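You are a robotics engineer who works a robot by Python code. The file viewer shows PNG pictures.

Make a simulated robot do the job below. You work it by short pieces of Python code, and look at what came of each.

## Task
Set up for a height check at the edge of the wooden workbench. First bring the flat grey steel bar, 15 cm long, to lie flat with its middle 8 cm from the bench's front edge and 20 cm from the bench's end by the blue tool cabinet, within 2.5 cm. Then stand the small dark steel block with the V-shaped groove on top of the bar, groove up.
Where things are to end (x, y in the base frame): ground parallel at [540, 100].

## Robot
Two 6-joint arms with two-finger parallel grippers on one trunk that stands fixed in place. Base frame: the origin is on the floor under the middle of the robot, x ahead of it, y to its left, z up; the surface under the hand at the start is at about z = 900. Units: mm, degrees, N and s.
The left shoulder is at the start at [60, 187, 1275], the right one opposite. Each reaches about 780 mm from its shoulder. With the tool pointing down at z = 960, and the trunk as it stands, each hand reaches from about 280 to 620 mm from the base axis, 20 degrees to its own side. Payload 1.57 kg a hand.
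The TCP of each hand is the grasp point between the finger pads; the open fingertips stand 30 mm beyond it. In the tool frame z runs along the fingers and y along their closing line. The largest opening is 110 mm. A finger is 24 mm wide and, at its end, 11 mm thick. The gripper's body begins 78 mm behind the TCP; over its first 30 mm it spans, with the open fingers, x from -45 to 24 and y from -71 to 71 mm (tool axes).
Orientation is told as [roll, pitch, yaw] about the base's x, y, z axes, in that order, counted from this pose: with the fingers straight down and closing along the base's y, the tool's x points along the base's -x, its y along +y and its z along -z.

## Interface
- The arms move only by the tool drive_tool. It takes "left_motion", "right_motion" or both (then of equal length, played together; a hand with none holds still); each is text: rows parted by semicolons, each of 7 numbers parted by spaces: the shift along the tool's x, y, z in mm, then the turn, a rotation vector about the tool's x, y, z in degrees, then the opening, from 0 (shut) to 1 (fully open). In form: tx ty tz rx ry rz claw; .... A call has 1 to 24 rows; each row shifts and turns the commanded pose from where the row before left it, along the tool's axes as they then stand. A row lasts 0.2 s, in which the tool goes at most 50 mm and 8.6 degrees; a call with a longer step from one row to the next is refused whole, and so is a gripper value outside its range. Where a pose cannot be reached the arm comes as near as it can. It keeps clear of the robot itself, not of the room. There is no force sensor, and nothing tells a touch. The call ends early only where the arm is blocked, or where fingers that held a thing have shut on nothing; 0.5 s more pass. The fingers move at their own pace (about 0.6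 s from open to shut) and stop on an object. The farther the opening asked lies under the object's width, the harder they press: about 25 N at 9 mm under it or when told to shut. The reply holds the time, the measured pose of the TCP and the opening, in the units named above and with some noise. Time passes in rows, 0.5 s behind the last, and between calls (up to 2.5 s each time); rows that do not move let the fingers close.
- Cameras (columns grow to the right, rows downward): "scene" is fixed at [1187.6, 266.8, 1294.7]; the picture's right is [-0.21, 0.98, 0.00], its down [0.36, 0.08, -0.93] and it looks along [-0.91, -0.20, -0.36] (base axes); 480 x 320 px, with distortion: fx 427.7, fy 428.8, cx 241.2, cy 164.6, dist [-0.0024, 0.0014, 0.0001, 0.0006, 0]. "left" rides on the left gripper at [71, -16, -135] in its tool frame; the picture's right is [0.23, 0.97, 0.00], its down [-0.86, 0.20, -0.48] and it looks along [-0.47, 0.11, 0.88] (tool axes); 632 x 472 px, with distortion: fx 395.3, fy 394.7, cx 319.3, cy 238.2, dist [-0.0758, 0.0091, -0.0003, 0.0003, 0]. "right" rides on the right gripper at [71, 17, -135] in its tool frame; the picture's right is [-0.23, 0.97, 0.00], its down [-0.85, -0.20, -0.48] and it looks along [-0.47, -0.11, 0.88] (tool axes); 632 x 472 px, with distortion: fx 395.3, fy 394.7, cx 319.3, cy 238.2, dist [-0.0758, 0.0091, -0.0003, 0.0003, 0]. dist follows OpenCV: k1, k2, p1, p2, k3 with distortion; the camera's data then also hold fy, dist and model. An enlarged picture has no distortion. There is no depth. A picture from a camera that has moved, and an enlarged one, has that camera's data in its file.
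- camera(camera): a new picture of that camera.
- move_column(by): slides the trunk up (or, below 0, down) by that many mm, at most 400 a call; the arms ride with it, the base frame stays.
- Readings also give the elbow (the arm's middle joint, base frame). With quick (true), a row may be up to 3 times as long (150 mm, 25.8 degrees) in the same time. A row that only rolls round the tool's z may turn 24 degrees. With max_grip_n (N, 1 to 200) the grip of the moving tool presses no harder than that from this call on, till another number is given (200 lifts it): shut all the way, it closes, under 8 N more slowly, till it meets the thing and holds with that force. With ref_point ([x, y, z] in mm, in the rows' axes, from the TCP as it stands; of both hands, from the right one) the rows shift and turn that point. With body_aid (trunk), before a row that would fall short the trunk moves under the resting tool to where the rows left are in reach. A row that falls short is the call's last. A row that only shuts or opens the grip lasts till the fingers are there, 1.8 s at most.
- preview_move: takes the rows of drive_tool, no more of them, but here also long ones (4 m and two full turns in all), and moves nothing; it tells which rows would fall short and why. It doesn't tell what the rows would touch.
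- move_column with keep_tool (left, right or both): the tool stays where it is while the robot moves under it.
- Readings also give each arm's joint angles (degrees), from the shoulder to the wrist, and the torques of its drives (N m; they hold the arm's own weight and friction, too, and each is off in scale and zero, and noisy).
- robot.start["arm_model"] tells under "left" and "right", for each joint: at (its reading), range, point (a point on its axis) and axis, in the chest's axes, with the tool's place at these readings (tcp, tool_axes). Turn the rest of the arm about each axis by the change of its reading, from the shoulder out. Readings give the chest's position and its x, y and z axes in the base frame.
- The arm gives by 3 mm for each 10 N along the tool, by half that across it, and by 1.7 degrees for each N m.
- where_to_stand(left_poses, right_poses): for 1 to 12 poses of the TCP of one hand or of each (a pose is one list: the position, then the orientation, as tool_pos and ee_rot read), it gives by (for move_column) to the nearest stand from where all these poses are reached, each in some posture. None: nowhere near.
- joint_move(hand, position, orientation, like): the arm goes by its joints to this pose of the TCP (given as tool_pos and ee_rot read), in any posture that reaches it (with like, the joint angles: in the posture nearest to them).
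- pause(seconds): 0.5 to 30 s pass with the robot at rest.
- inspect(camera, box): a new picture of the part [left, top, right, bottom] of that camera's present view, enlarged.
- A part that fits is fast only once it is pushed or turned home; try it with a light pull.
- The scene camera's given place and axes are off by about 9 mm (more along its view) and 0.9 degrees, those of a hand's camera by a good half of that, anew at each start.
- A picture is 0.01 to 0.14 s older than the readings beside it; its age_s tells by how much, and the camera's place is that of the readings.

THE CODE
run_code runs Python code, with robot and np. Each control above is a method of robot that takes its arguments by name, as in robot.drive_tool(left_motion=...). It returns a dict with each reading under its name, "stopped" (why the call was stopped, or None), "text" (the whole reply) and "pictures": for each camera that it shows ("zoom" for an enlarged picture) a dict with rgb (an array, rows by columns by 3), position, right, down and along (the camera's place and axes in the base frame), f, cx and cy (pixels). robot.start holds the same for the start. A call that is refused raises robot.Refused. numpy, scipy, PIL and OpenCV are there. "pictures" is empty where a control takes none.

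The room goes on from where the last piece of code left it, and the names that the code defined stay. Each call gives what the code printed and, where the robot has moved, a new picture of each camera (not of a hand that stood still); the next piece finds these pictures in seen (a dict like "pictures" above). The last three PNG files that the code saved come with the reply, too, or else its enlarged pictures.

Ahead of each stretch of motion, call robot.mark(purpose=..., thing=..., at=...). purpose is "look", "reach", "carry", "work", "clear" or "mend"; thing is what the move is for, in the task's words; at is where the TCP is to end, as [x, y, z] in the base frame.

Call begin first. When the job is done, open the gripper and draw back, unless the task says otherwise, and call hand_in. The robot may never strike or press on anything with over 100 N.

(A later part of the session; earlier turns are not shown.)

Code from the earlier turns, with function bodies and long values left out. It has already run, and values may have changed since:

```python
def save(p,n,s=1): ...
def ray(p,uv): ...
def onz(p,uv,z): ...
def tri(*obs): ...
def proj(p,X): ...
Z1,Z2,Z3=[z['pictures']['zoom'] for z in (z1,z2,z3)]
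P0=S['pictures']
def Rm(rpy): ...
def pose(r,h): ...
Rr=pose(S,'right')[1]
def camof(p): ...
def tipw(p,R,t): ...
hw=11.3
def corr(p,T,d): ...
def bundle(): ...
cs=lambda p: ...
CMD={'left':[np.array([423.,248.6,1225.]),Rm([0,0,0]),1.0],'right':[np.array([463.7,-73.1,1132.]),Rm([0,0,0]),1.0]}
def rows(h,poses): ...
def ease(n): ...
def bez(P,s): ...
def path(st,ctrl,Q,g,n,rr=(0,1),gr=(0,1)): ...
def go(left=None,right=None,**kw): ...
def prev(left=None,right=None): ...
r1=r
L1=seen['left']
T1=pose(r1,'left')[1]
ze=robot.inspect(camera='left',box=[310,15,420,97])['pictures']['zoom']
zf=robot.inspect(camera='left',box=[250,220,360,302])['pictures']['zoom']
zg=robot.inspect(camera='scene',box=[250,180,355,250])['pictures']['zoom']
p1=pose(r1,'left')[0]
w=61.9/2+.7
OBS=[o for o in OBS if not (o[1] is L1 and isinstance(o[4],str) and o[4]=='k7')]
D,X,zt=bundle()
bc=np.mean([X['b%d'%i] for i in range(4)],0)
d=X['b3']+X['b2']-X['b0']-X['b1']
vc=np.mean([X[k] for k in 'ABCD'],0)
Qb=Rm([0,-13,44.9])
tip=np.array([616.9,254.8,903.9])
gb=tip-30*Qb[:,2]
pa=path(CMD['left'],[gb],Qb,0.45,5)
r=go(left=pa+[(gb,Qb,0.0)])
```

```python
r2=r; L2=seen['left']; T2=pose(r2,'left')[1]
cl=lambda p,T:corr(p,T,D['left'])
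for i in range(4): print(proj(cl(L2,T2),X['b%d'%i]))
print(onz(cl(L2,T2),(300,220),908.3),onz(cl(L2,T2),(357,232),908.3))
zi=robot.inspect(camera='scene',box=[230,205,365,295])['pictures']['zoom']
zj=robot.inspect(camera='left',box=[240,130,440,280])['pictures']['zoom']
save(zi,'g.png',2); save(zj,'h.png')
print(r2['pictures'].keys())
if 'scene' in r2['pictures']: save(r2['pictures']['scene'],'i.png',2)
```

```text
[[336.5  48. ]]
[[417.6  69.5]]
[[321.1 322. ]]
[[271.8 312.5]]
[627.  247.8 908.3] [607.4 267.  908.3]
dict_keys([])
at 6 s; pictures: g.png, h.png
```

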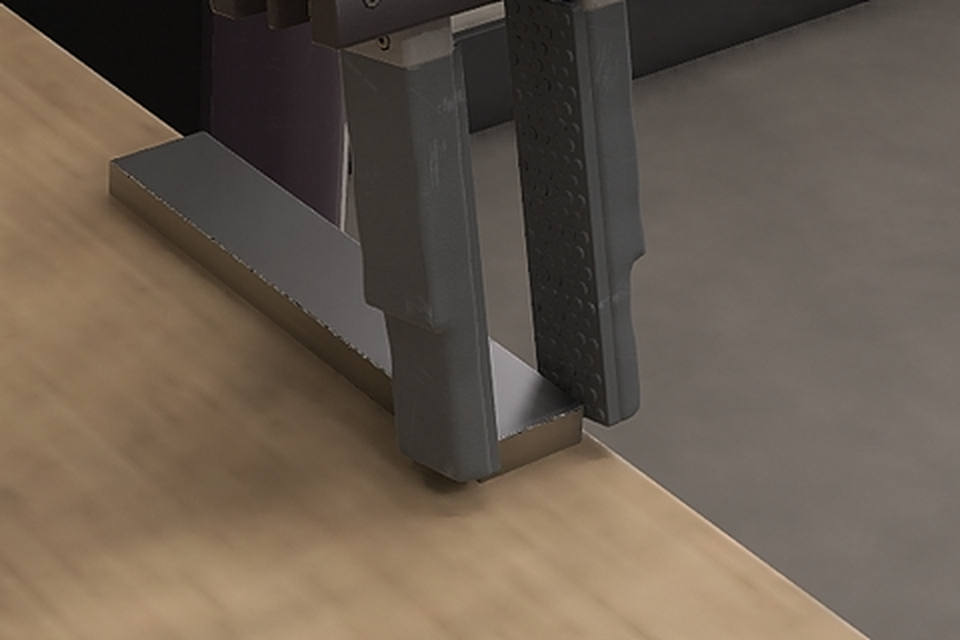

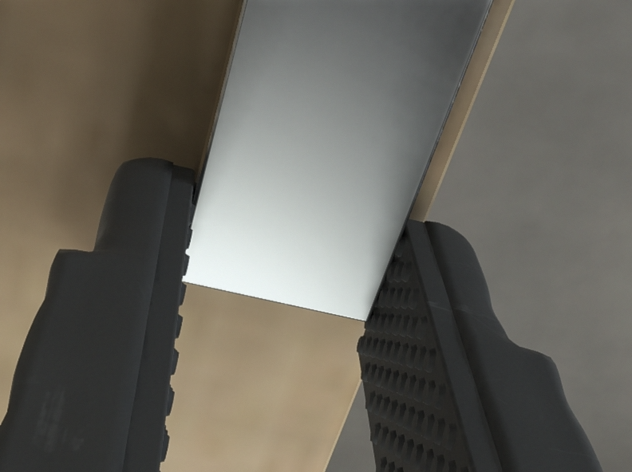

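```python
c=[onz(cs(zi),(u/2,v/2),908.2) for u,v in [(110,162),(204,131),(583,406)]]
print(c, np.linalg.norm(c[2]-c[1]))
d=c[2]-c[1]; print((c[0]+c[2])/2,np.degrees(np.arctan2(d[1],d[0])))
p2=pose(r2,'left')[0]; w=29.8/2+.7
for t in [(-hw,w,30),(-hw,-w,30),(hw,-w-10,30)]: print(tipw(p2,T2,t),proj(cs(zi),tipw(p2,T2,t))*2)
for uv in [(0,5),(178,133),(585,430),(868,639)]:
    e=onz(cs(zi),(uv[0]/2,uv[1]/2),899.3); print(e,(e[0]-e[1])/2**.5)
print([(e[0]-e[1])/2**.5 for e in c])
r=robot.camera(camera='scene'); print(r['text']); save(r['pictures']['scene'],'g.png',2)
```

```text
[array([523.9, 140.7, 908.2]), array([502.2, 161.6, 908.2]), array([608.1, 267.3, 908.2])] 149.64054172784546
[566.  204.  908.2] 44.95171115344438
[612.8 272.6 907.8] [[605.3 422.2]]
[634.8 250.5 907.8] [[497.9 465.9]]
[626.3 227.9 902.7] [[398.4 449.7]]
[425.3  87.4 899.3] 238.94782697945544
[489.  152.3 899.3] 238.06013185040487
[604.2 268.1 899.3] 237.62312452098044
[666.  329.5 899.3] 237.9839045124593
[np.float64(270.9597055384505), np.float64(240.84008058633114), np.float64(240.96619752485537)]
taken
at 6 s; pictures: g.png
```

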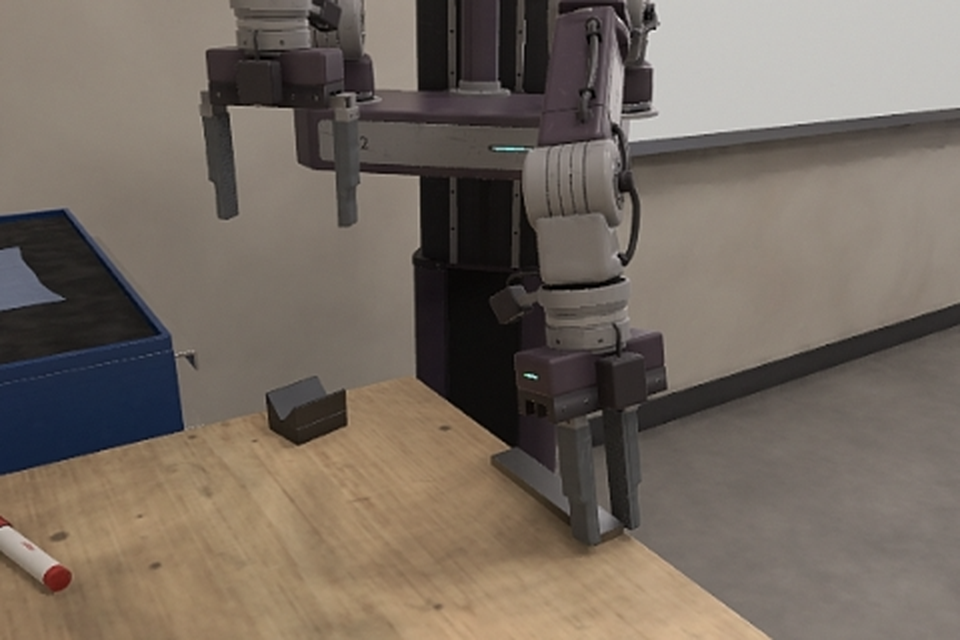

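```python
Qv=Rm([0,0,44.9]); g2=np.array([566.1,204.0,931.3])
st=(gb,Qb,0.47)
pa=[st]+path(st,[(gb+g2)/2+[0,0,12],g2],Qv,0.47,6)
print([round(float(min((q+Q@[12,0,30])[2],(q+Q@[-12,0,30])[2])),1) for q,Q,g in pa])
prev(left=pa)
robot.mark(purpose='mend',thing='flat grey steel bar',at=[float(v) for v in g2])
r=go(left=pa)
```

```text
[901.2, 902.6, 905.6, 907.0, 905.5, 902.7, 901.3]
every row is in reach
left cmd [566.1 204.  931.3] [ 0.   0.  44.9]
None
t: 7.7
left_tool_pos: [565.8, 202.2, 932.4]
left_ee_rot: [0.2, 0.0, 44.8]
left_gripper_width: 51.7
left_joint angles: [1.6, 77.0, 0.0, 51.2, -0.3, 51.7, 43.4]
left_joint torques: [0.59, -14.55, 0.12, -3.85, 0.11, 0.05, -0.07]
left_elbow: [344.2, 195.4, 1303.5]
right_tool_pos: [464.2, -72.9, 1132.0]
right_ee_rot: [-0.1, 0.2, 0.0]
right_gripper_width: 110.4
right_joint angles: [-16.0, 34.9, 0.0, 89.1, 0.0, 56.0, 16.0]
right_joint torques: [0.63, -10.99, 0.93, -3.3, 0.05, 0.12, 0.13]
right_elbow: [243.8, -133.0, 1489.5]
left joints allow a turn about the tool's z of: [210.0, -130.0]
trunk travel left (down, up): [-803.0, 187.0]
chest position: [2.9, 0.8, 1274.7]
chest axes: [[1.0, 0.0, -0.0021], [0.0, 1.0, -0.0003], [0.0021, 0.0003, 1.0]]
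at 8 s; pictures: scene, left
```

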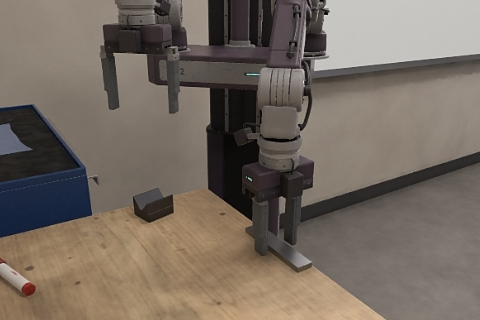

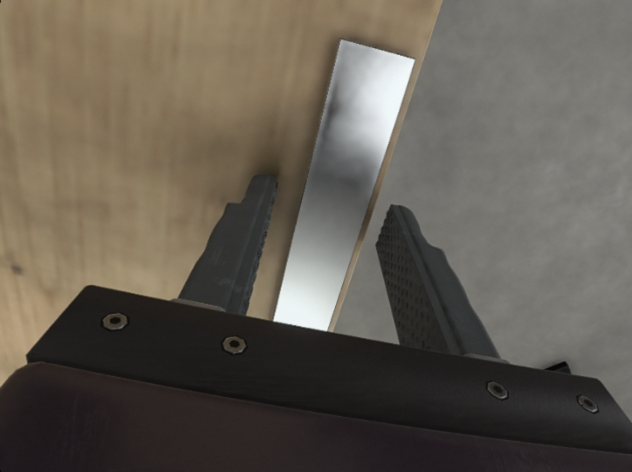

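```python
r3=r; L3=seen['left']; p3,T3=pose(r3,'left')
a,b=onz(cl(L3,T3),(340,40),908.3),onz(cl(L3,T3),(414.5,59),908.3); print(a,b,T3.T@((a+b)/2-p3))
zk=robot.inspect(camera='scene',box=[230,210,326,274])['pictures']['zoom']; save(zk,'g.png',2)
```

```text
[523.  141.4 908.3] [502.3 161.5 908.3] [73.5  1.4 24.1]
at 8 s; pictures: g.png
```

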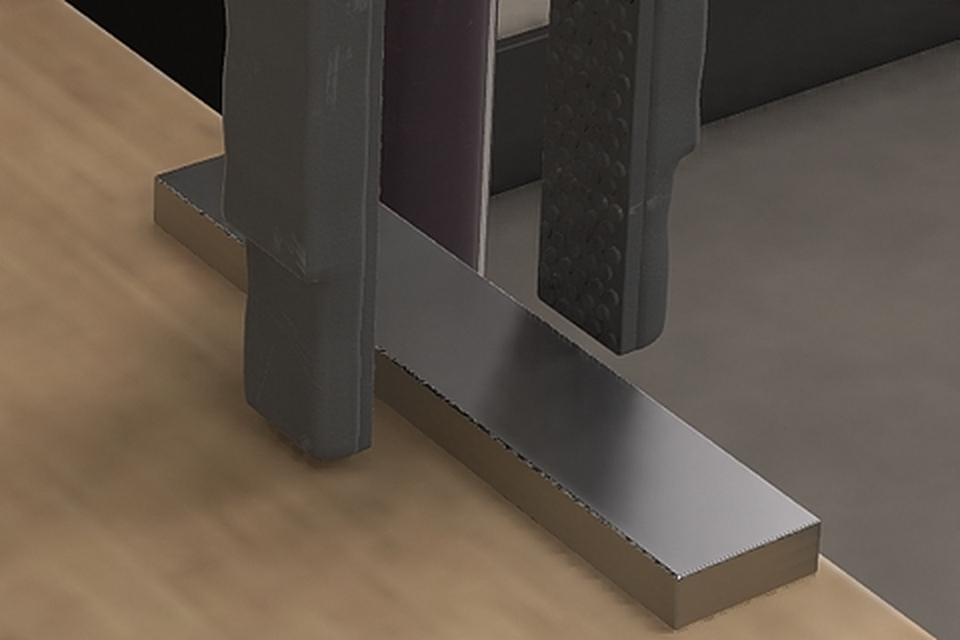

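```python
robot.mark(purpose='reach',thing='flat grey steel bar',at=[float(v) for v in g2])
r=go(left=[(g2,Qv,0.0)])
zk=robot.inspect(camera='scene',box=[230,210,326,274])['pictures']['zoom']; save(zk,'g.png',2)
```

```text
left cmd [566.1 204.  931.3] [ 0.   0.  44.9]
None
t: 8.7
left_tool_pos: [566.9, 202.9, 932.5]
left_ee_rot: [0.2, 0.0, 44.8]
left_gripper_width: 29.8
left_joint angles: [1.8, 77.0, 0.0, 51.2, -0.1, 51.8, 43.1]
left_joint torques: [0.77, -14.88, -0.08, -3.58, -0.18, -0.22, 0.01]
left_elbow: [345.9, 194.7, 1306.2]
right_tool_pos: [464.2, -73.1, 1132.0]
right_ee_rot: [0.0, 0.2, 0.0]
right_gripper_width: 110.4
right_joint angles: [-16.0, 34.9, 0.0, 89.1, 0.0, 56.0, 16.0]
right_joint torques: [0.68, -10.59, 0.93, -3.23, 0.06, 0.14, 0.1]
right_elbow: [243.8, -133.0, 1489.5]
left joints allow a turn about the tool's z of: [210.0, -130.0]
trunk travel left (down, up): [-803.0, 187.0]
chest position: [2.9, 0.6, 1274.7]
chest axes: [[1.0, -0.0001, -0.002], [0.0001, 1.0, -0.0002], [0.002, 0.0002, 1.0]]
at 9 s; pictures: scene, left, g.png
```

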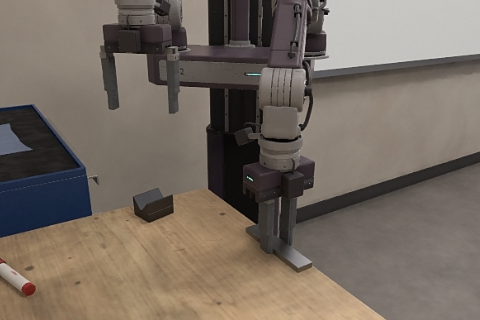

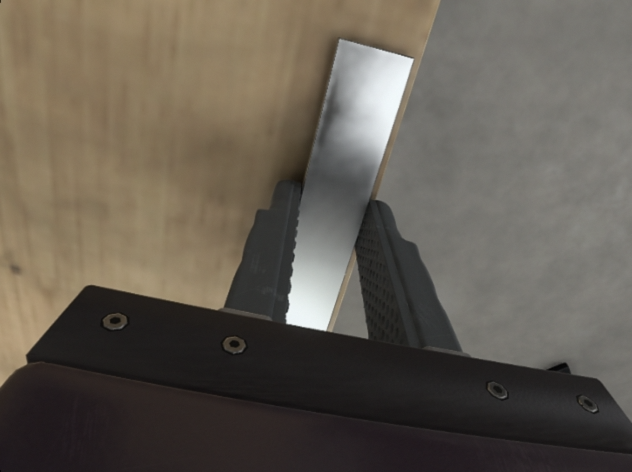

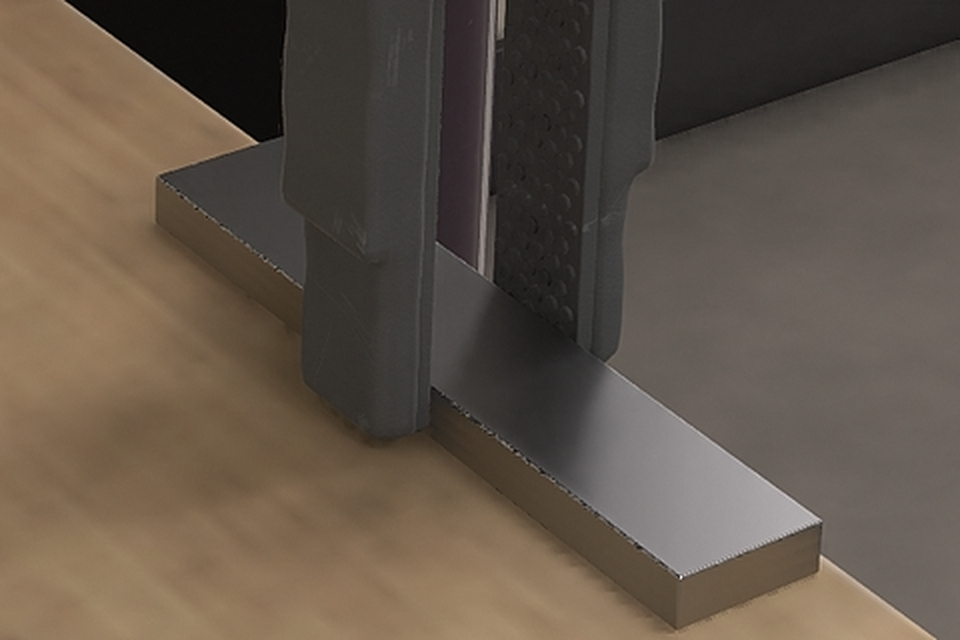

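```python
tb=np.array([542.5,98.5,931.5])
pa=path(CMD['left'],[g2+[0,0,33],tb+[0,0,33],tb],Qv,0.0,10)
prev(left=pa)
robot.mark(purpose='carry',thing='flat grey steel bar',at=[float(v) for v in tb])
r=go(left=pa)
zk=robot.inspect(camera='scene',box=[170,190,290,270])['pictures']['zoom']; save(zk,'g.png',2)
```

```text
every row is in reach
left cmd [542.5  98.5 931.5] [ 0.   0.  44.9]
None
t: 11.2
left_tool_pos: [540.8, 96.4, 932.2]
left_ee_rot: [0.1, 0.1, 44.8]
left_gripper_width: 29.8
left_joint angles: [-10.6, 72.8, 0.0, 61.0, 0.1, 46.3, 55.4]
left_joint torques: [0.24, -15.69, 0.1, -4.43, 0.04, 0.03, -0.02]
left_elbow: [339.3, 137.1, 1326.7]
right_tool_pos: [464.3, -73.2, 1132.0]
right_ee_rot: [0.0, 0.2, 0.0]
right_gripper_width: 110.4
right_joint angles: [-16.0, 34.8, 0.0, 89.2, 0.0, 55.9, 16.0]
right_joint torques: [0.67, -10.36, 1.07, -3.35, 0.03, 0.16, 0.1]
right_elbow: [243.8, -133.0, 1489.5]
left joints allow a turn about the tool's z of: [220.0, -110.0]
trunk travel left (down, up): [-803.0, 187.0]
chest position: [3.3, 0.6, 1274.7]
chest axes: [[1.0, 0.0, -0.0024], [0.0, 1.0, -0.0002], [0.0024, 0.0002, 1.0]]
at 11 s; pictures: scene, left, g.png
```

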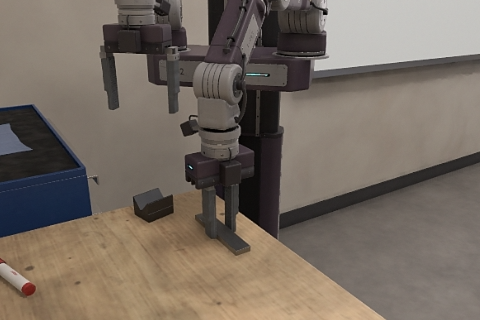

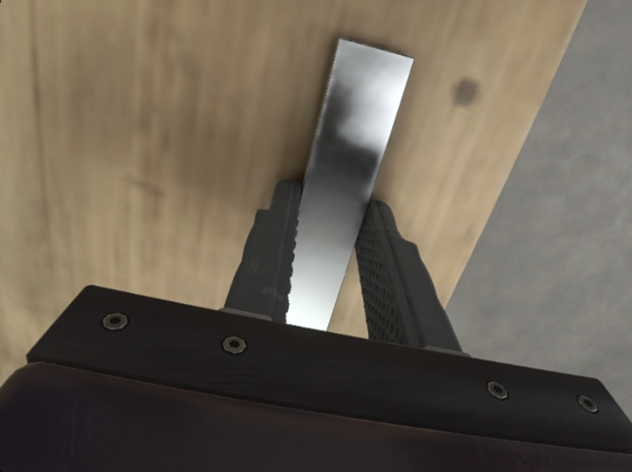

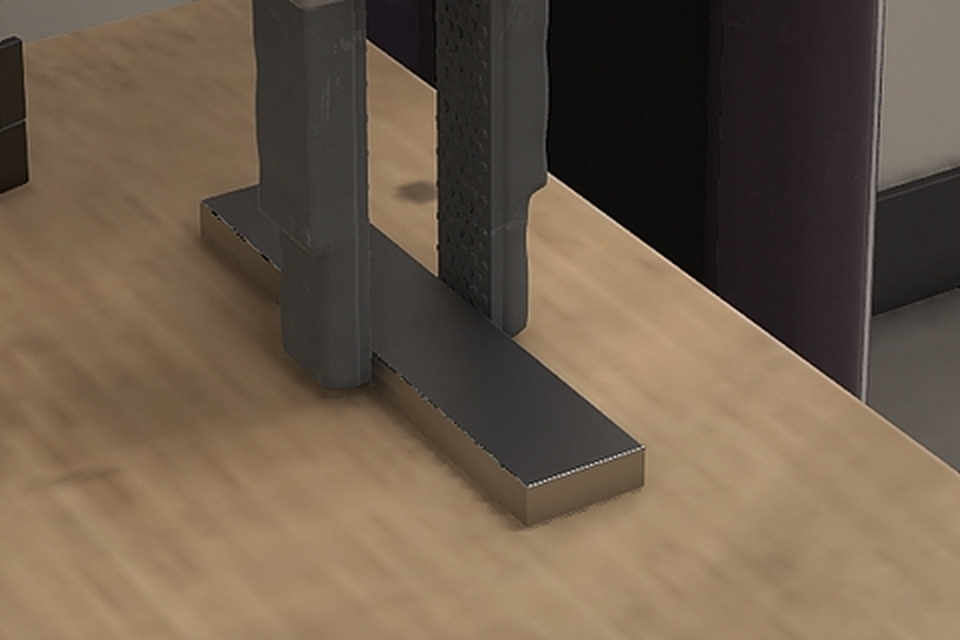

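```python
st=(tb,Qv,0.5); home=np.array([490,280,1050.])
pa=[st]+path(st,[tb+[0,0,75],tb+[0,25,105],home],Qv,0.5,9)
robot.mark(purpose='clear',thing='flat grey steel bar',at=[float(v) for v in home])
r=go(left=pa)
Qg=Rm([0,-12,-31.7]); Qp=Rm([0,-12,44.9])
gv=np.array([vc[0],vc[1],922.])-15.5*Qg[:,2]; prv=gv-60*Qg[:,2]
pv=np.array([541,97,932.])-15.5*Qp[:,2]
pa=path(CMD['right'],[prv-60*Qg[:,2],prv],Qg,0.75,7)
prev(right=pa+[(gv,Qg,.75),(gv+[0,0,40],Qg,.45),(pv+[0,0,30],Qp,.45),(pv,Qp,.45)])
zl=robot.inspect(camera='scene',box=[115,170,215,245])['pictures']['zoom']; save(zl,'h.png')
zk=robot.inspect(camera='scene',box=[170,190,290,270])['pictures']['zoom']; save(zk,'g.png',2)
print(gv,prv,pv)
```

```text
left cmd [ 490.  280. 1050.] [ 0.   0.  44.9]
None
t: 13.8
left_tool_pos: [490.0, 279.7, 1051.4]
left_ee_rot: [0.0, 0.1, 44.8]
left_gripper_width: 54.8
left_joint angles: [12.2, 47.1, 0.0, 86.5, 0.3, 46.3, 32.4]
left_joint torques: [-0.05, -12.12, -0.08, -3.87, -0.04, 0.1, 0.01]
left_elbow: [290.6, 234.8, 1445.5]
right_tool_pos: [464.7, -70.9, 1132.7]
right_ee_rot: [-0.1, 0.2, 0.0]
right_gripper_width: 110.4
right_joint angles: [-16.0, 35.0, 0.0, 89.0, 0.0, 56.0, 16.0]
right_joint torques: [0.52, -10.64, 0.98, -3.15, -0.02, 0.18, 0.13]
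right_elbow: [245.6, -135.0, 1492.3]
left joints allow a turn about the tool's z of: [200.0, -140.0]
trunk travel left (down, up): [-803.0, 187.0]
chest position: [2.6, 1.3, 1274.7]
chest axes: [[1.0, 0.0, -0.0018], [0.0, 1.0, -0.0007], [0.0018, 0.0007, 1.0]]
every row is in reach
[490.9 -50.8 937.2] [480.3 -44.3 995.9] [538.7  94.7 947.2]
at 14 s; pictures: scene, left, h.png, g.png
```

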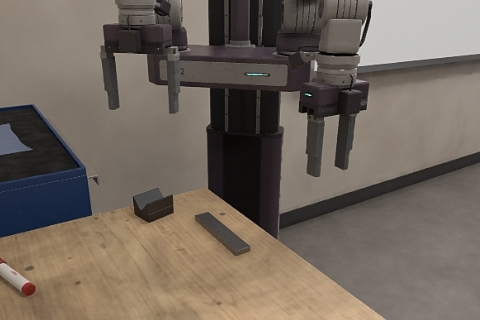

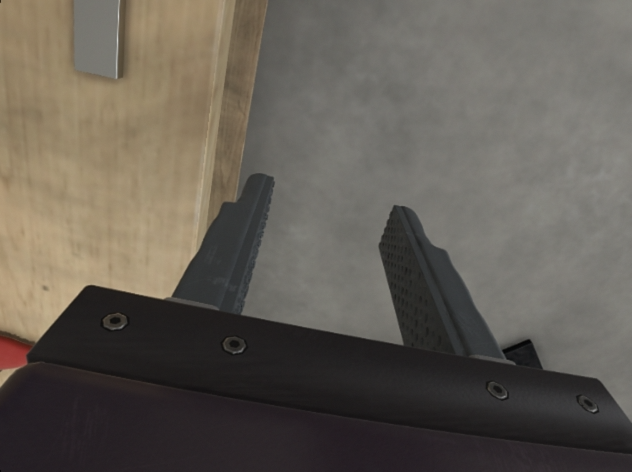

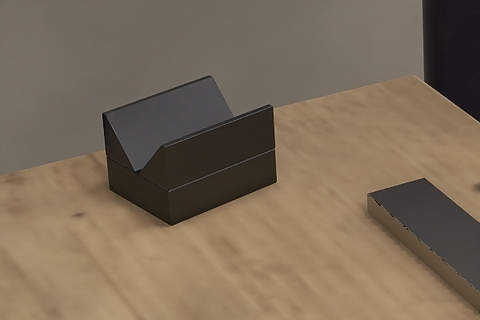

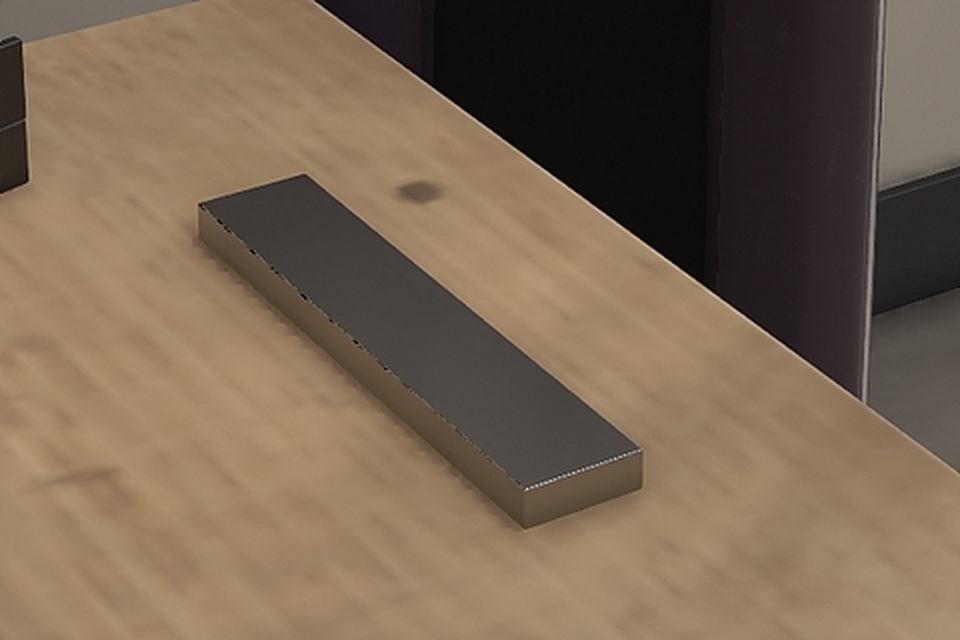

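```python
ZB=zk; nb=[(198,204),(305,174),(643,449),(526,489)]
c=np.array([onz(cs(ZB),(u/2,v/2),908.4) for u,v in nb]); d=c[2]+c[3]-c[0]-c[1]; print(c.mean(0),np.degrees(np.arctan2(d[1],d[0])),np.linalg.norm(d)/2)
robot.mark(purpose='reach',thing='small dark steel block with the V-shaped groove',at=[float(v) for v in gv])
r=go(right=pa)
```

```text
[541.8  98.3 908.4] 45.20767197994518 149.1804258528131
right cmd [480.3 -44.3 995.9] [  0.  -12.  -31.7]
None
t: 16.4
left_tool_pos: [490.0, 279.5, 1051.4]
left_ee_rot: [0.1, 0.1, 44.8]
left_gripper_width: 54.8
left_joint angles: [12.1, 47.1, 0.0, 86.5, 0.1, 46.3, 32.7]
left_joint torques: [0.38, -12.54, 0.0, -3.6, 0.03, 0.0, -0.02]
left_elbow: [290.6, 234.8, 1445.5]
right_tool_pos: [479.2, -44.4, 996.6]
right_ee_rot: [-0.2, -12.1, -31.6]
right_gripper_width: 84.2
right_joint angles: [-24.3, 51.4, 0.0, 95.1, -21.5, 28.5, 74.4]
right_joint torques: [0.54, -12.47, 1.22, -2.18, -0.1, 0.01, 0.1]
right_elbow: [282.3, -85.4, 1425.5]
right joints allow a turn about the tool's z of: [100.0, -240.0]
trunk travel left (down, up): [-803.0, 187.0]
chest position: [2.6, 1.4, 1274.7]
chest axes: [[1.0, 0.0, -0.0018], [0.0, 1.0, -0.0008], [0.0018, 0.0008, 1.0]]
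at 16 s; pictures: scene, right
```

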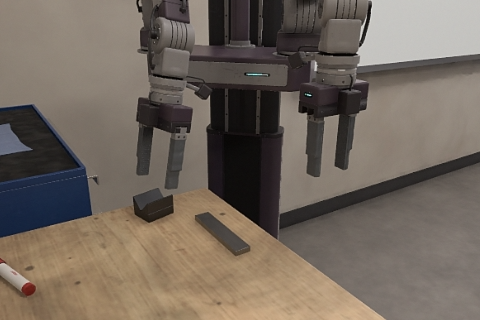

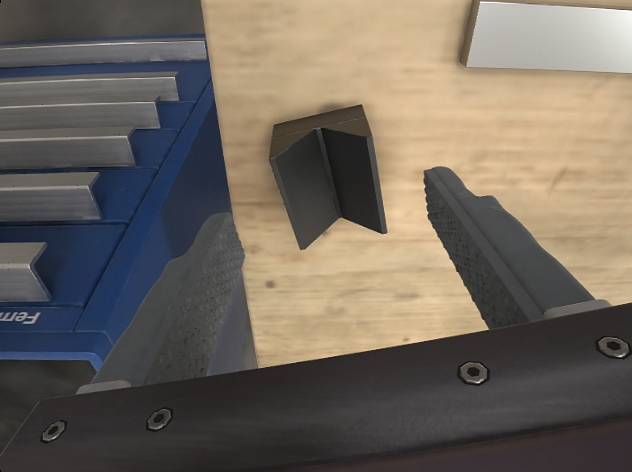

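```python
r4=r; R4=seen['right']; p4,T4=pose(r4,'right')
cr=lambda p,T:corr(p,T,D['right'])
zm=robot.inspect(camera='right',box=[220,95,440,260])['pictures']['zoom']
for k in ['A','B','C','D','A0','B0']: print(k,proj(cr(zm,T4),X[k])*2)
print(proj(cr(R4,T4),X['k1']),proj(cr(R4,T4),X['k6']),proj(cr(R4,T4),c[:2]))
save(zm,'g.png',2)
```

```text
A [[287.2 375.3]]
B [[868.9 241.1]]
C [[955.3 793.1]]
D [[465.1 889.1]]
A0 [[313.9 179.2]]
B0 [[812.8  60.9]]
[[324.2 233.4]] [[269.9 285.1]] [[465.9  66.7]
 [480.    0.5]]
at 16 s; pictures: g.png
```

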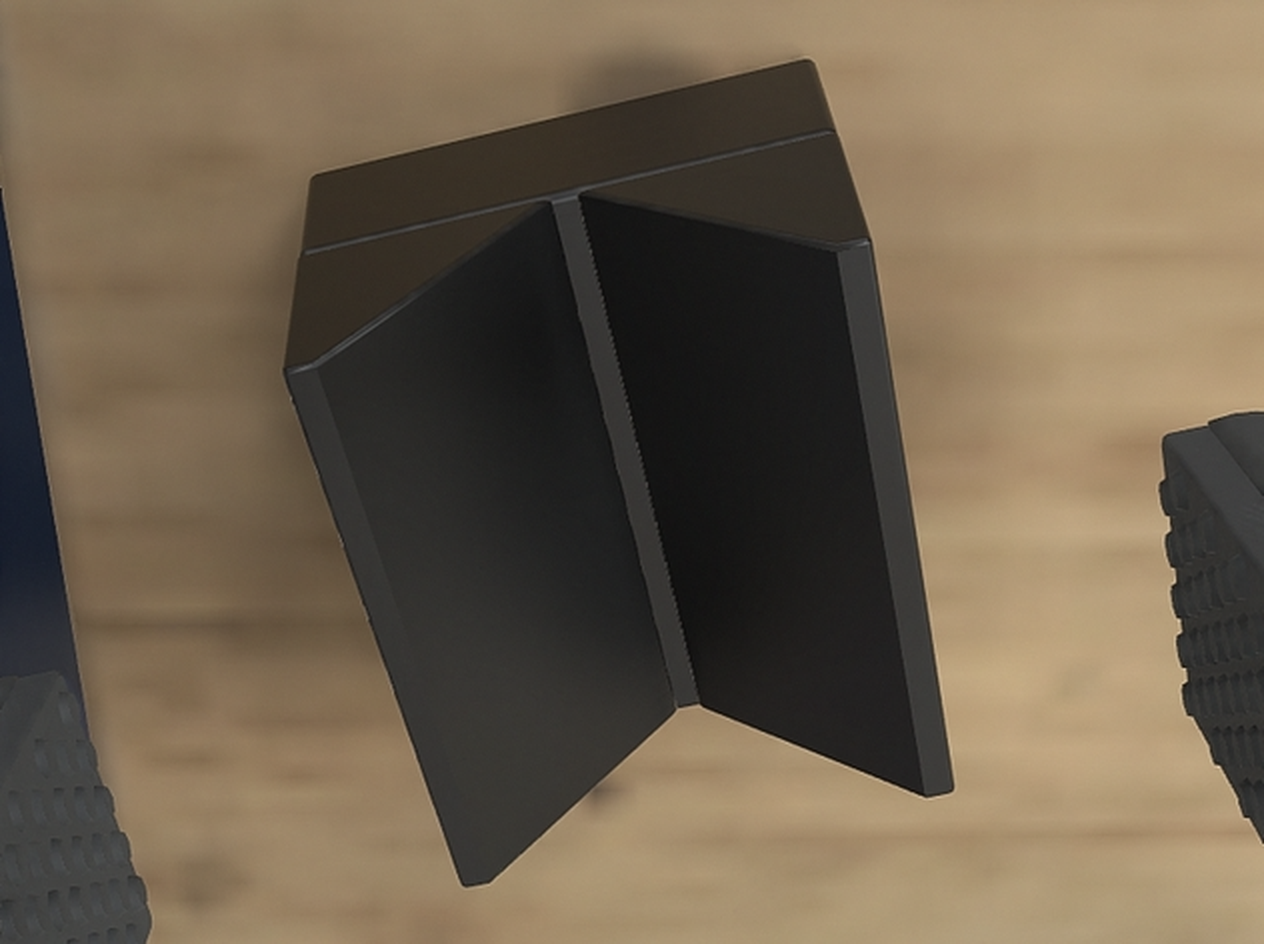

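```python
gv=gv+np.array([0.8,0,-0.5])
robot.mark(purpose='reach',thing='small dark steel block with the V-shaped groove',at=[float(v) for v in gv])
r=go(right=path(CMD['right'],[gv],Qg,0.68,5))
p5,T5=pose(r,'right'); R5=robot.camera(camera='right')['pictures']['right']
print(proj(cr(R5,T5),[X[k] for k in 'ABCD']))
```

```text
right cmd [491.7 -50.8 936.7] [  0.  -12.  -31.7]
None
t: 18.0
left_tool_pos: [490.0, 279.5, 1051.5]
left_ee_rot: [0.1, 0.0, 44.8]
left_gripper_width: 54.8
left_joint angles: [12.1, 47.1, 0.0, 86.6, 0.1, 46.3, 32.7]
left_joint torques: [0.32, -12.09, 0.2, -3.71, 0.0, 0.06, -0.02]
left_elbow: [285.5, 236.1, 1445.7]
right_tool_pos: [490.4, -51.2, 938.8]
right_ee_rot: [0.2, -11.8, -31.6]
right_gripper_width: 73.9
right_joint angles: [-22.6, 61.5, 0.0, 89.5, -24.2, 23.7, 76.1]
right_joint torques: [0.54, -12.37, 0.97, -2.31, -0.07, 0.05, 0.12]
right_elbow: [305.5, -85.2, 1384.2]
right joints allow a turn about the tool's z of: [90.0, -250.0]
trunk travel left (down, up): [-803.0, 187.0]
chest position: [2.7, 1.4, 1274.7]
chest axes: [[1.0, 0.0, -0.0019], [0.0, 1.0, -0.0008], [0.0019, 0.0008, 1.0]]
[[245.  206.3]
 [389.3 174.3]
 [405.7 294.6]
 [291.6 315.6]]
at 18 s; pictures: scene, right
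```

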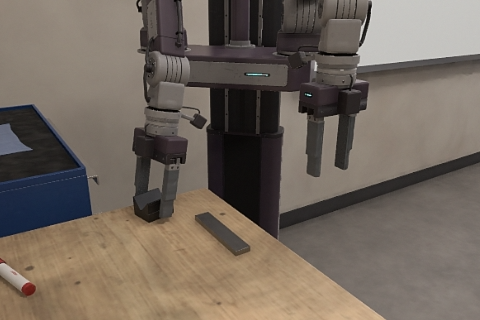

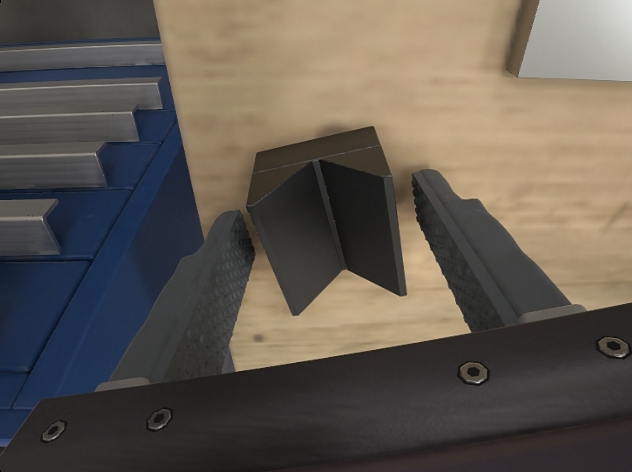

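```python
r=go(right=[(gv,Qg,0.0)]); r6=r; p6,T6=pose(r,'right')
```

```text
right cmd [491.7 -50.8 936.7] [  0.  -12.  -31.7]
None
t: 19.1
left_tool_pos: [490.1, 279.2, 1051.5]
left_ee_rot: [0.1, 0.0, 44.8]
left_gripper_width: 54.8
left_joint angles: [12.1, 47.1, 0.0, 86.5, 0.1, 46.3, 32.7]
left_joint torques: [0.26, -12.29, 0.12, -3.65, 0.03, 0.0, -0.01]
left_elbow: [285.5, 236.1, 1445.7]
right_tool_pos: [491.1, -51.2, 938.0]
right_ee_rot: [-0.1, -11.7, -31.7]
right_gripper_width: 49.7
right_joint angles: [-22.6, 61.7, 0.0, 89.1, -24.0, 24.1, 76.0]
right_joint torques: [0.36, -13.2, 0.96, -2.47, 0.05, -0.46, 0.03]
right_elbow: [306.3, -84.6, 1379.5]
right joints allow a turn about the tool's z of: [90.0, -250.0]
trunk travel left (down, up): [-803.0, 187.0]
chest position: [2.7, 1.1, 1274.7]
chest axes: [[1.0, -0.0001, -0.0019], [0.0001, 1.0, -0.0005], [0.0019, 0.0005, 1.0]]
at 19 s; pictures: scene, right
```

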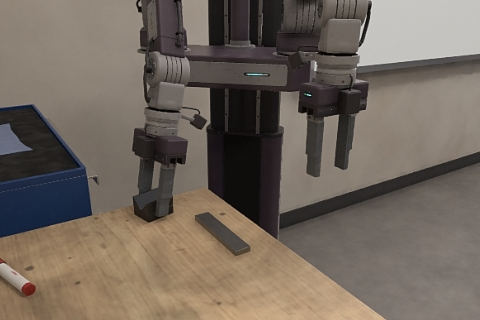

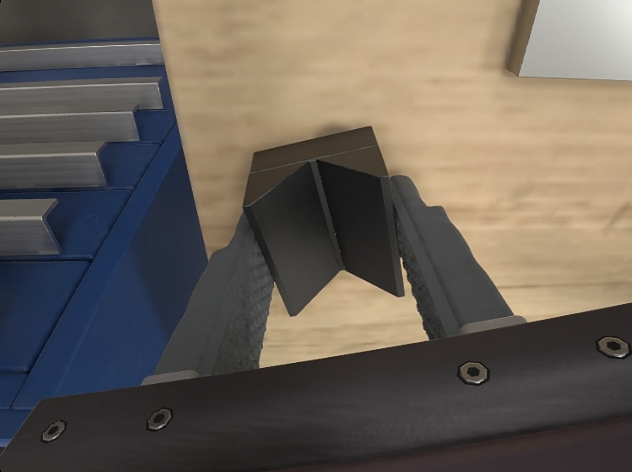

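```python
Qp=Rm([0,-11.8,45.1]); pv=np.array([539.7,96.0,948.0]); ab=pv+[0,0,14]
pa=path(CMD['right'],[gv+[0,0,55],ab+[0,0,35],ab],Qp,0.0,16,rr=(0.04,0.96))
print([round(float(np.linalg.norm(q-243*Q[:,2]-[60,-187,1275]))) for q,Q,g in pa]); print([round(q[2]) for q,Q,g in pa])
prev(right=pa)
robot.mark(purpose='carry',thing='small dark steel block with the V-shaped groove',at=[float(v) for v in pv])
r=go(right=pa); p7,T7=pose(r,'right')
zk=robot.inspect(camera='scene',box=[170,190,290,270])['pictures']['zoom']; save(zk,'g.png',2)
```

```text
[433, 432, 430, 430, 432, 437, 445, 454, 464, 475, 487, 497, 506, 512, 514, 515]
[938, 944, 951, 960, 968, 975, 979, 982, 984, 984, 982, 979, 974, 969, 964, 962]
every row is in reach
right cmd [539.7  96.  962. ] [ -0.  -11.8  45.1]
None
t: 22.8
left_tool_pos: [490.5, 279.7, 1051.2]
left_ee_rot: [0.1, 0.1, 44.8]
left_gripper_width: 54.8
left_joint angles: [12.1, 47.0, 0.0, 86.8, 0.1, 46.2, 32.7]
left_joint torques: [0.24, -12.11, 0.01, -3.7, 0.03, 0.02, -0.04]
left_elbow: [285.7, 236.4, 1445.9]
right_tool_pos: [539.2, 95.7, 962.5]
right_ee_rot: [0.1, -11.8, 45.1]
right_gripper_width: 49.7
right_joint angles: [-29.2, 73.3, 0.0, 53.2, 5.0, 42.2, -19.2]
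right_joint torques: [0.48, -18.05, 1.16, -5.39, 0.13, -0.42, 0.15]
right_elbow: [308.5, -47.9, 1325.1]
right joints allow a turn about the tool's z of: [190.0, -150.0]
trunk travel left (down, up): [-803.0, 187.0]
chest position: [3.5, 2.0, 1273.8]
chest axes: [[1.0, 0.0, -0.0028], [0.0, 1.0, -0.0011], [0.0028, 0.0011, 1.0]]
at 23 s; pictures: scene, right, g.png
```

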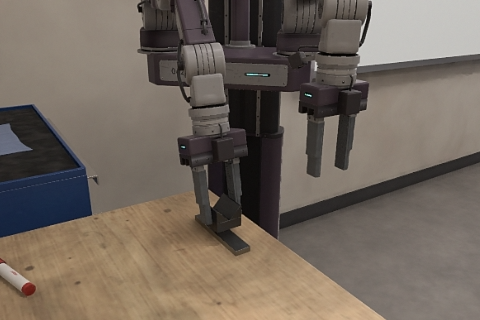

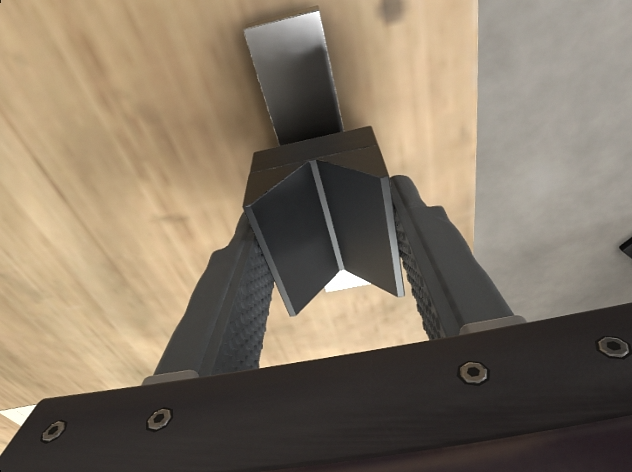

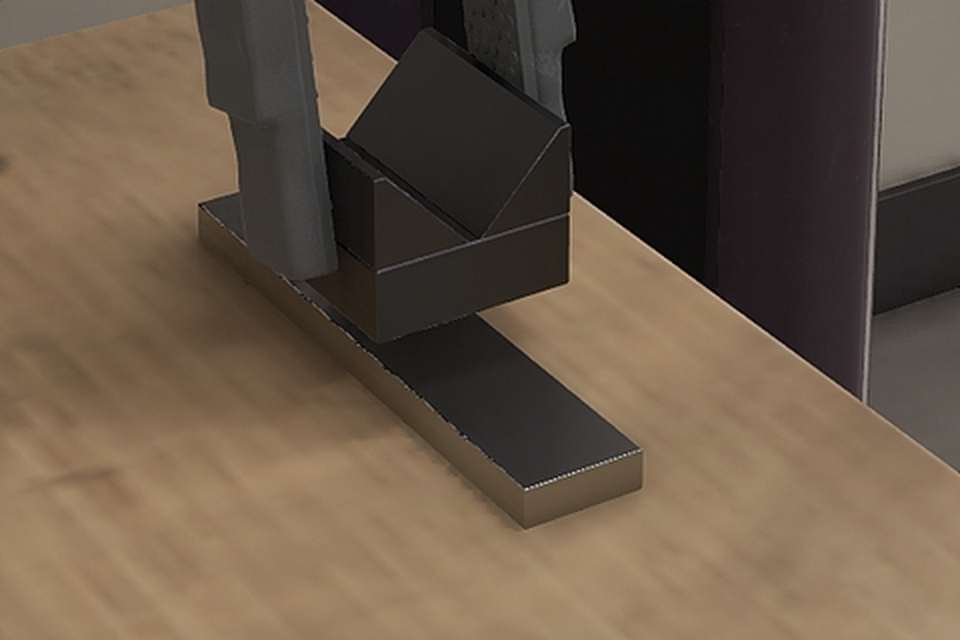

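```python
R7=seen['right']
e=np.array([onz(cr(R7,T7),uv,908.8) for uv in [(244.5,29.5),(319,11)]]); f=np.array([onz(cr(R7,T7),uv,899.3+24.5) for uv in [(253.5,152),(371,126)]])
n=np.array([-1,1,0])/2**.5; t=np.array([1,1,0])/2**.5
lat=(e.mean(0)-f.mean(0))@n; lon=(e.mean(0)@t+75)-(f.mean(0)@t+30); print(e,f,lat,lon)
if abs(lat)<3 and abs(lon)<6:
    pv2=pv+n*lat+[0,0,-1.3]
    r=go(right=path(CMD['right'],[pv2],Qp,0.0,4))
    zk=robot.inspect(camera='scene',box=[170,190,290,270])['pictures']['zoom']; save(zk,'g.png',2)
```

```text
[[499.1  34.4 908.8]
 [479.   55.  908.8]] [[535.9  58.3 923.8]
 [501.5  93.1 923.8]] -0.9327281707877981 2.139353272142273
right cmd [540.4  95.3 946.7] [  0.  -11.8  45.1]
None
t: 23.8
left_tool_pos: [490.1, 279.7, 1051.4]
left_ee_rot: [0.1, 0.1, 44.8]
left_gripper_width: 54.8
left_joint angles: [12.1, 47.0, 0.0, 86.8, 0.1, 46.2, 32.7]
left_joint torques: [0.29, -12.1, 0.07, -3.76, 0.02, 0.03, -0.02]
left_elbow: [285.2, 235.7, 1444.6]
right_tool_pos: [540.6, 95.6, 948.0]
right_ee_rot: [0.0, -11.8, 45.0]
right_gripper_width: 49.7
right_joint angles: [-29.1, 75.9, 0.0, 51.0, 5.0, 41.8, -19.4]
right_joint torques: [0.25, -16.24, 1.0, -5.04, 0.27, -0.49, 0.09]
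right_elbow: [307.7, -49.2, 1311.4]
right joints allow a turn about the tool's z of: [190.0, -150.0]
trunk travel left (down, up): [-803.0, 187.0]
chest position: [3.0, 2.0, 1273.9]
chest axes: [[1.0, 0.0, -0.0024], [0.0, 1.0, -0.0011], [0.0024, 0.0011, 1.0]]
at 24 s; pictures: scene, right, g.png
```

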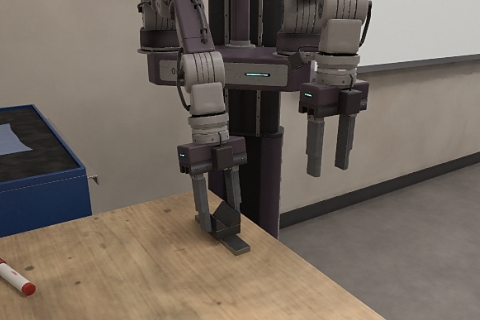

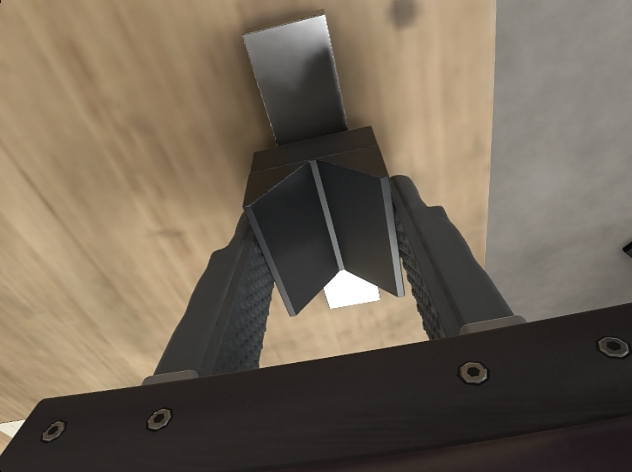

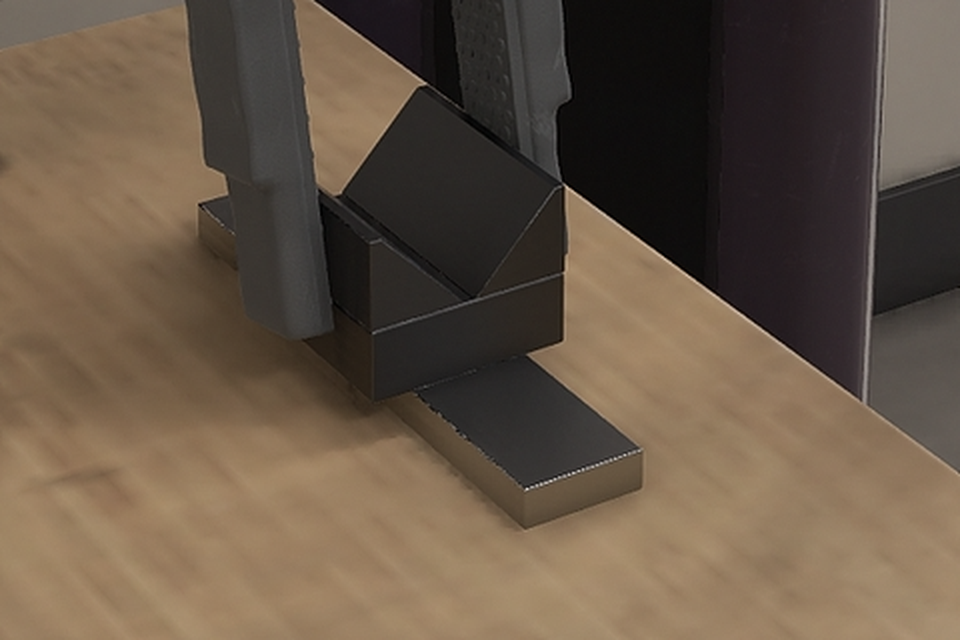

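```python
st=(pv2,Qp,0.75); end=pv2-130*Qp[:,2]+np.array([-15,-45,0])
pa=[st]+path(st,[pv2-100*Qp[:,2],end],Qp,0.75,7)
prev(right=pa)
robot.mark(purpose='clear',thing='small dark steel block with the V-shaped groove',at=[float(v) for v in end])
r=go(right=pa)
zk=robot.inspect(camera='scene',box=[170,190,290,270])['pictures']['zoom']; save(zk,'g.png',2)
cn=onz(cs(Z2),(415,75),zt); m=c.mean(0); print('bar middle',m,'from front',-(m-cn)@n,'from end',(m-cn)@t)
```

```text
every row is in reach
right cmd [ 506.6   31.5 1074. ] [  0.  -11.8  45.1]
None
t: 26.2
left_tool_pos: [490.1, 279.4, 1051.3]
left_ee_rot: [0.1, 0.1, 44.8]
left_gripper_width: 54.8
left_joint angles: [12.1, 47.2, 0.0, 86.5, 0.1, 46.4, 32.7]
left_joint torques: [0.2, -12.86, 0.16, -3.26, 0.0, -0.07, 0.01]
left_elbow: [285.5, 235.9, 1446.1]
right_tool_pos: [502.9, 31.2, 1074.8]
right_ee_rot: [0.0, -11.9, 45.2]
right_gripper_width: 83.2
right_joint angles: [-24.2, 46.3, 0.0, 83.0, 6.7, 39.7, -25.6]
right_joint torques: [0.46, -11.97, 1.07, -3.65, 0.02, -0.08, 0.12]
right_elbow: [267.3, -92.8, 1447.6]
right joints allow a turn about the tool's z of: [190.0, -140.0]
trunk travel left (down, up): [-803.0, 187.0]
chest position: [3.0, 1.4, 1274.9]
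chest axes: [[1.0, 0.0, -0.0019], [0.0, 1.0, -0.0008], [0.0019, 0.0008, 1.0]]
bar middle [541.8  98.3 908.4] from front 75.3904931865714 from end 196.79692359539212
at 26 s; pictures: scene, right, g.png
```

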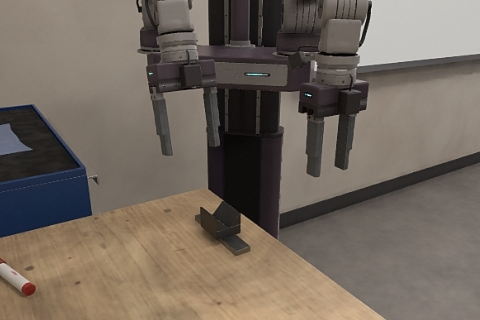

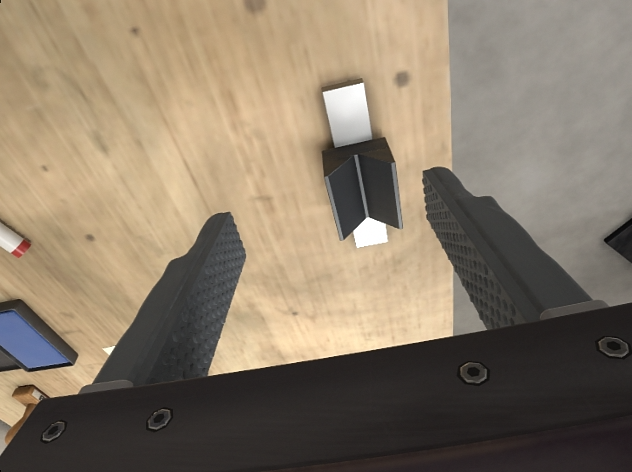

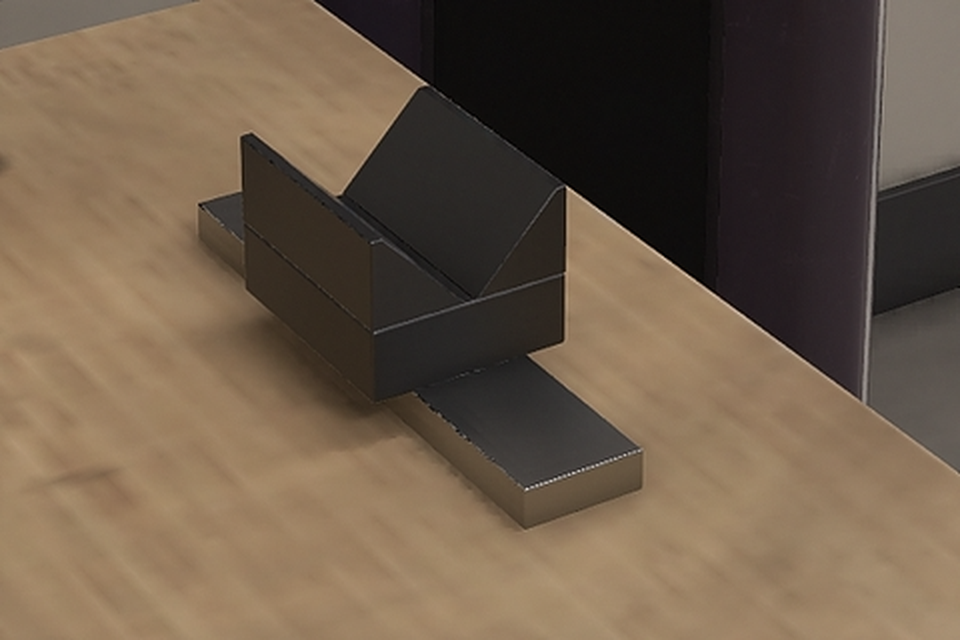

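Request:
hand_in()

```text
Handed in.
```

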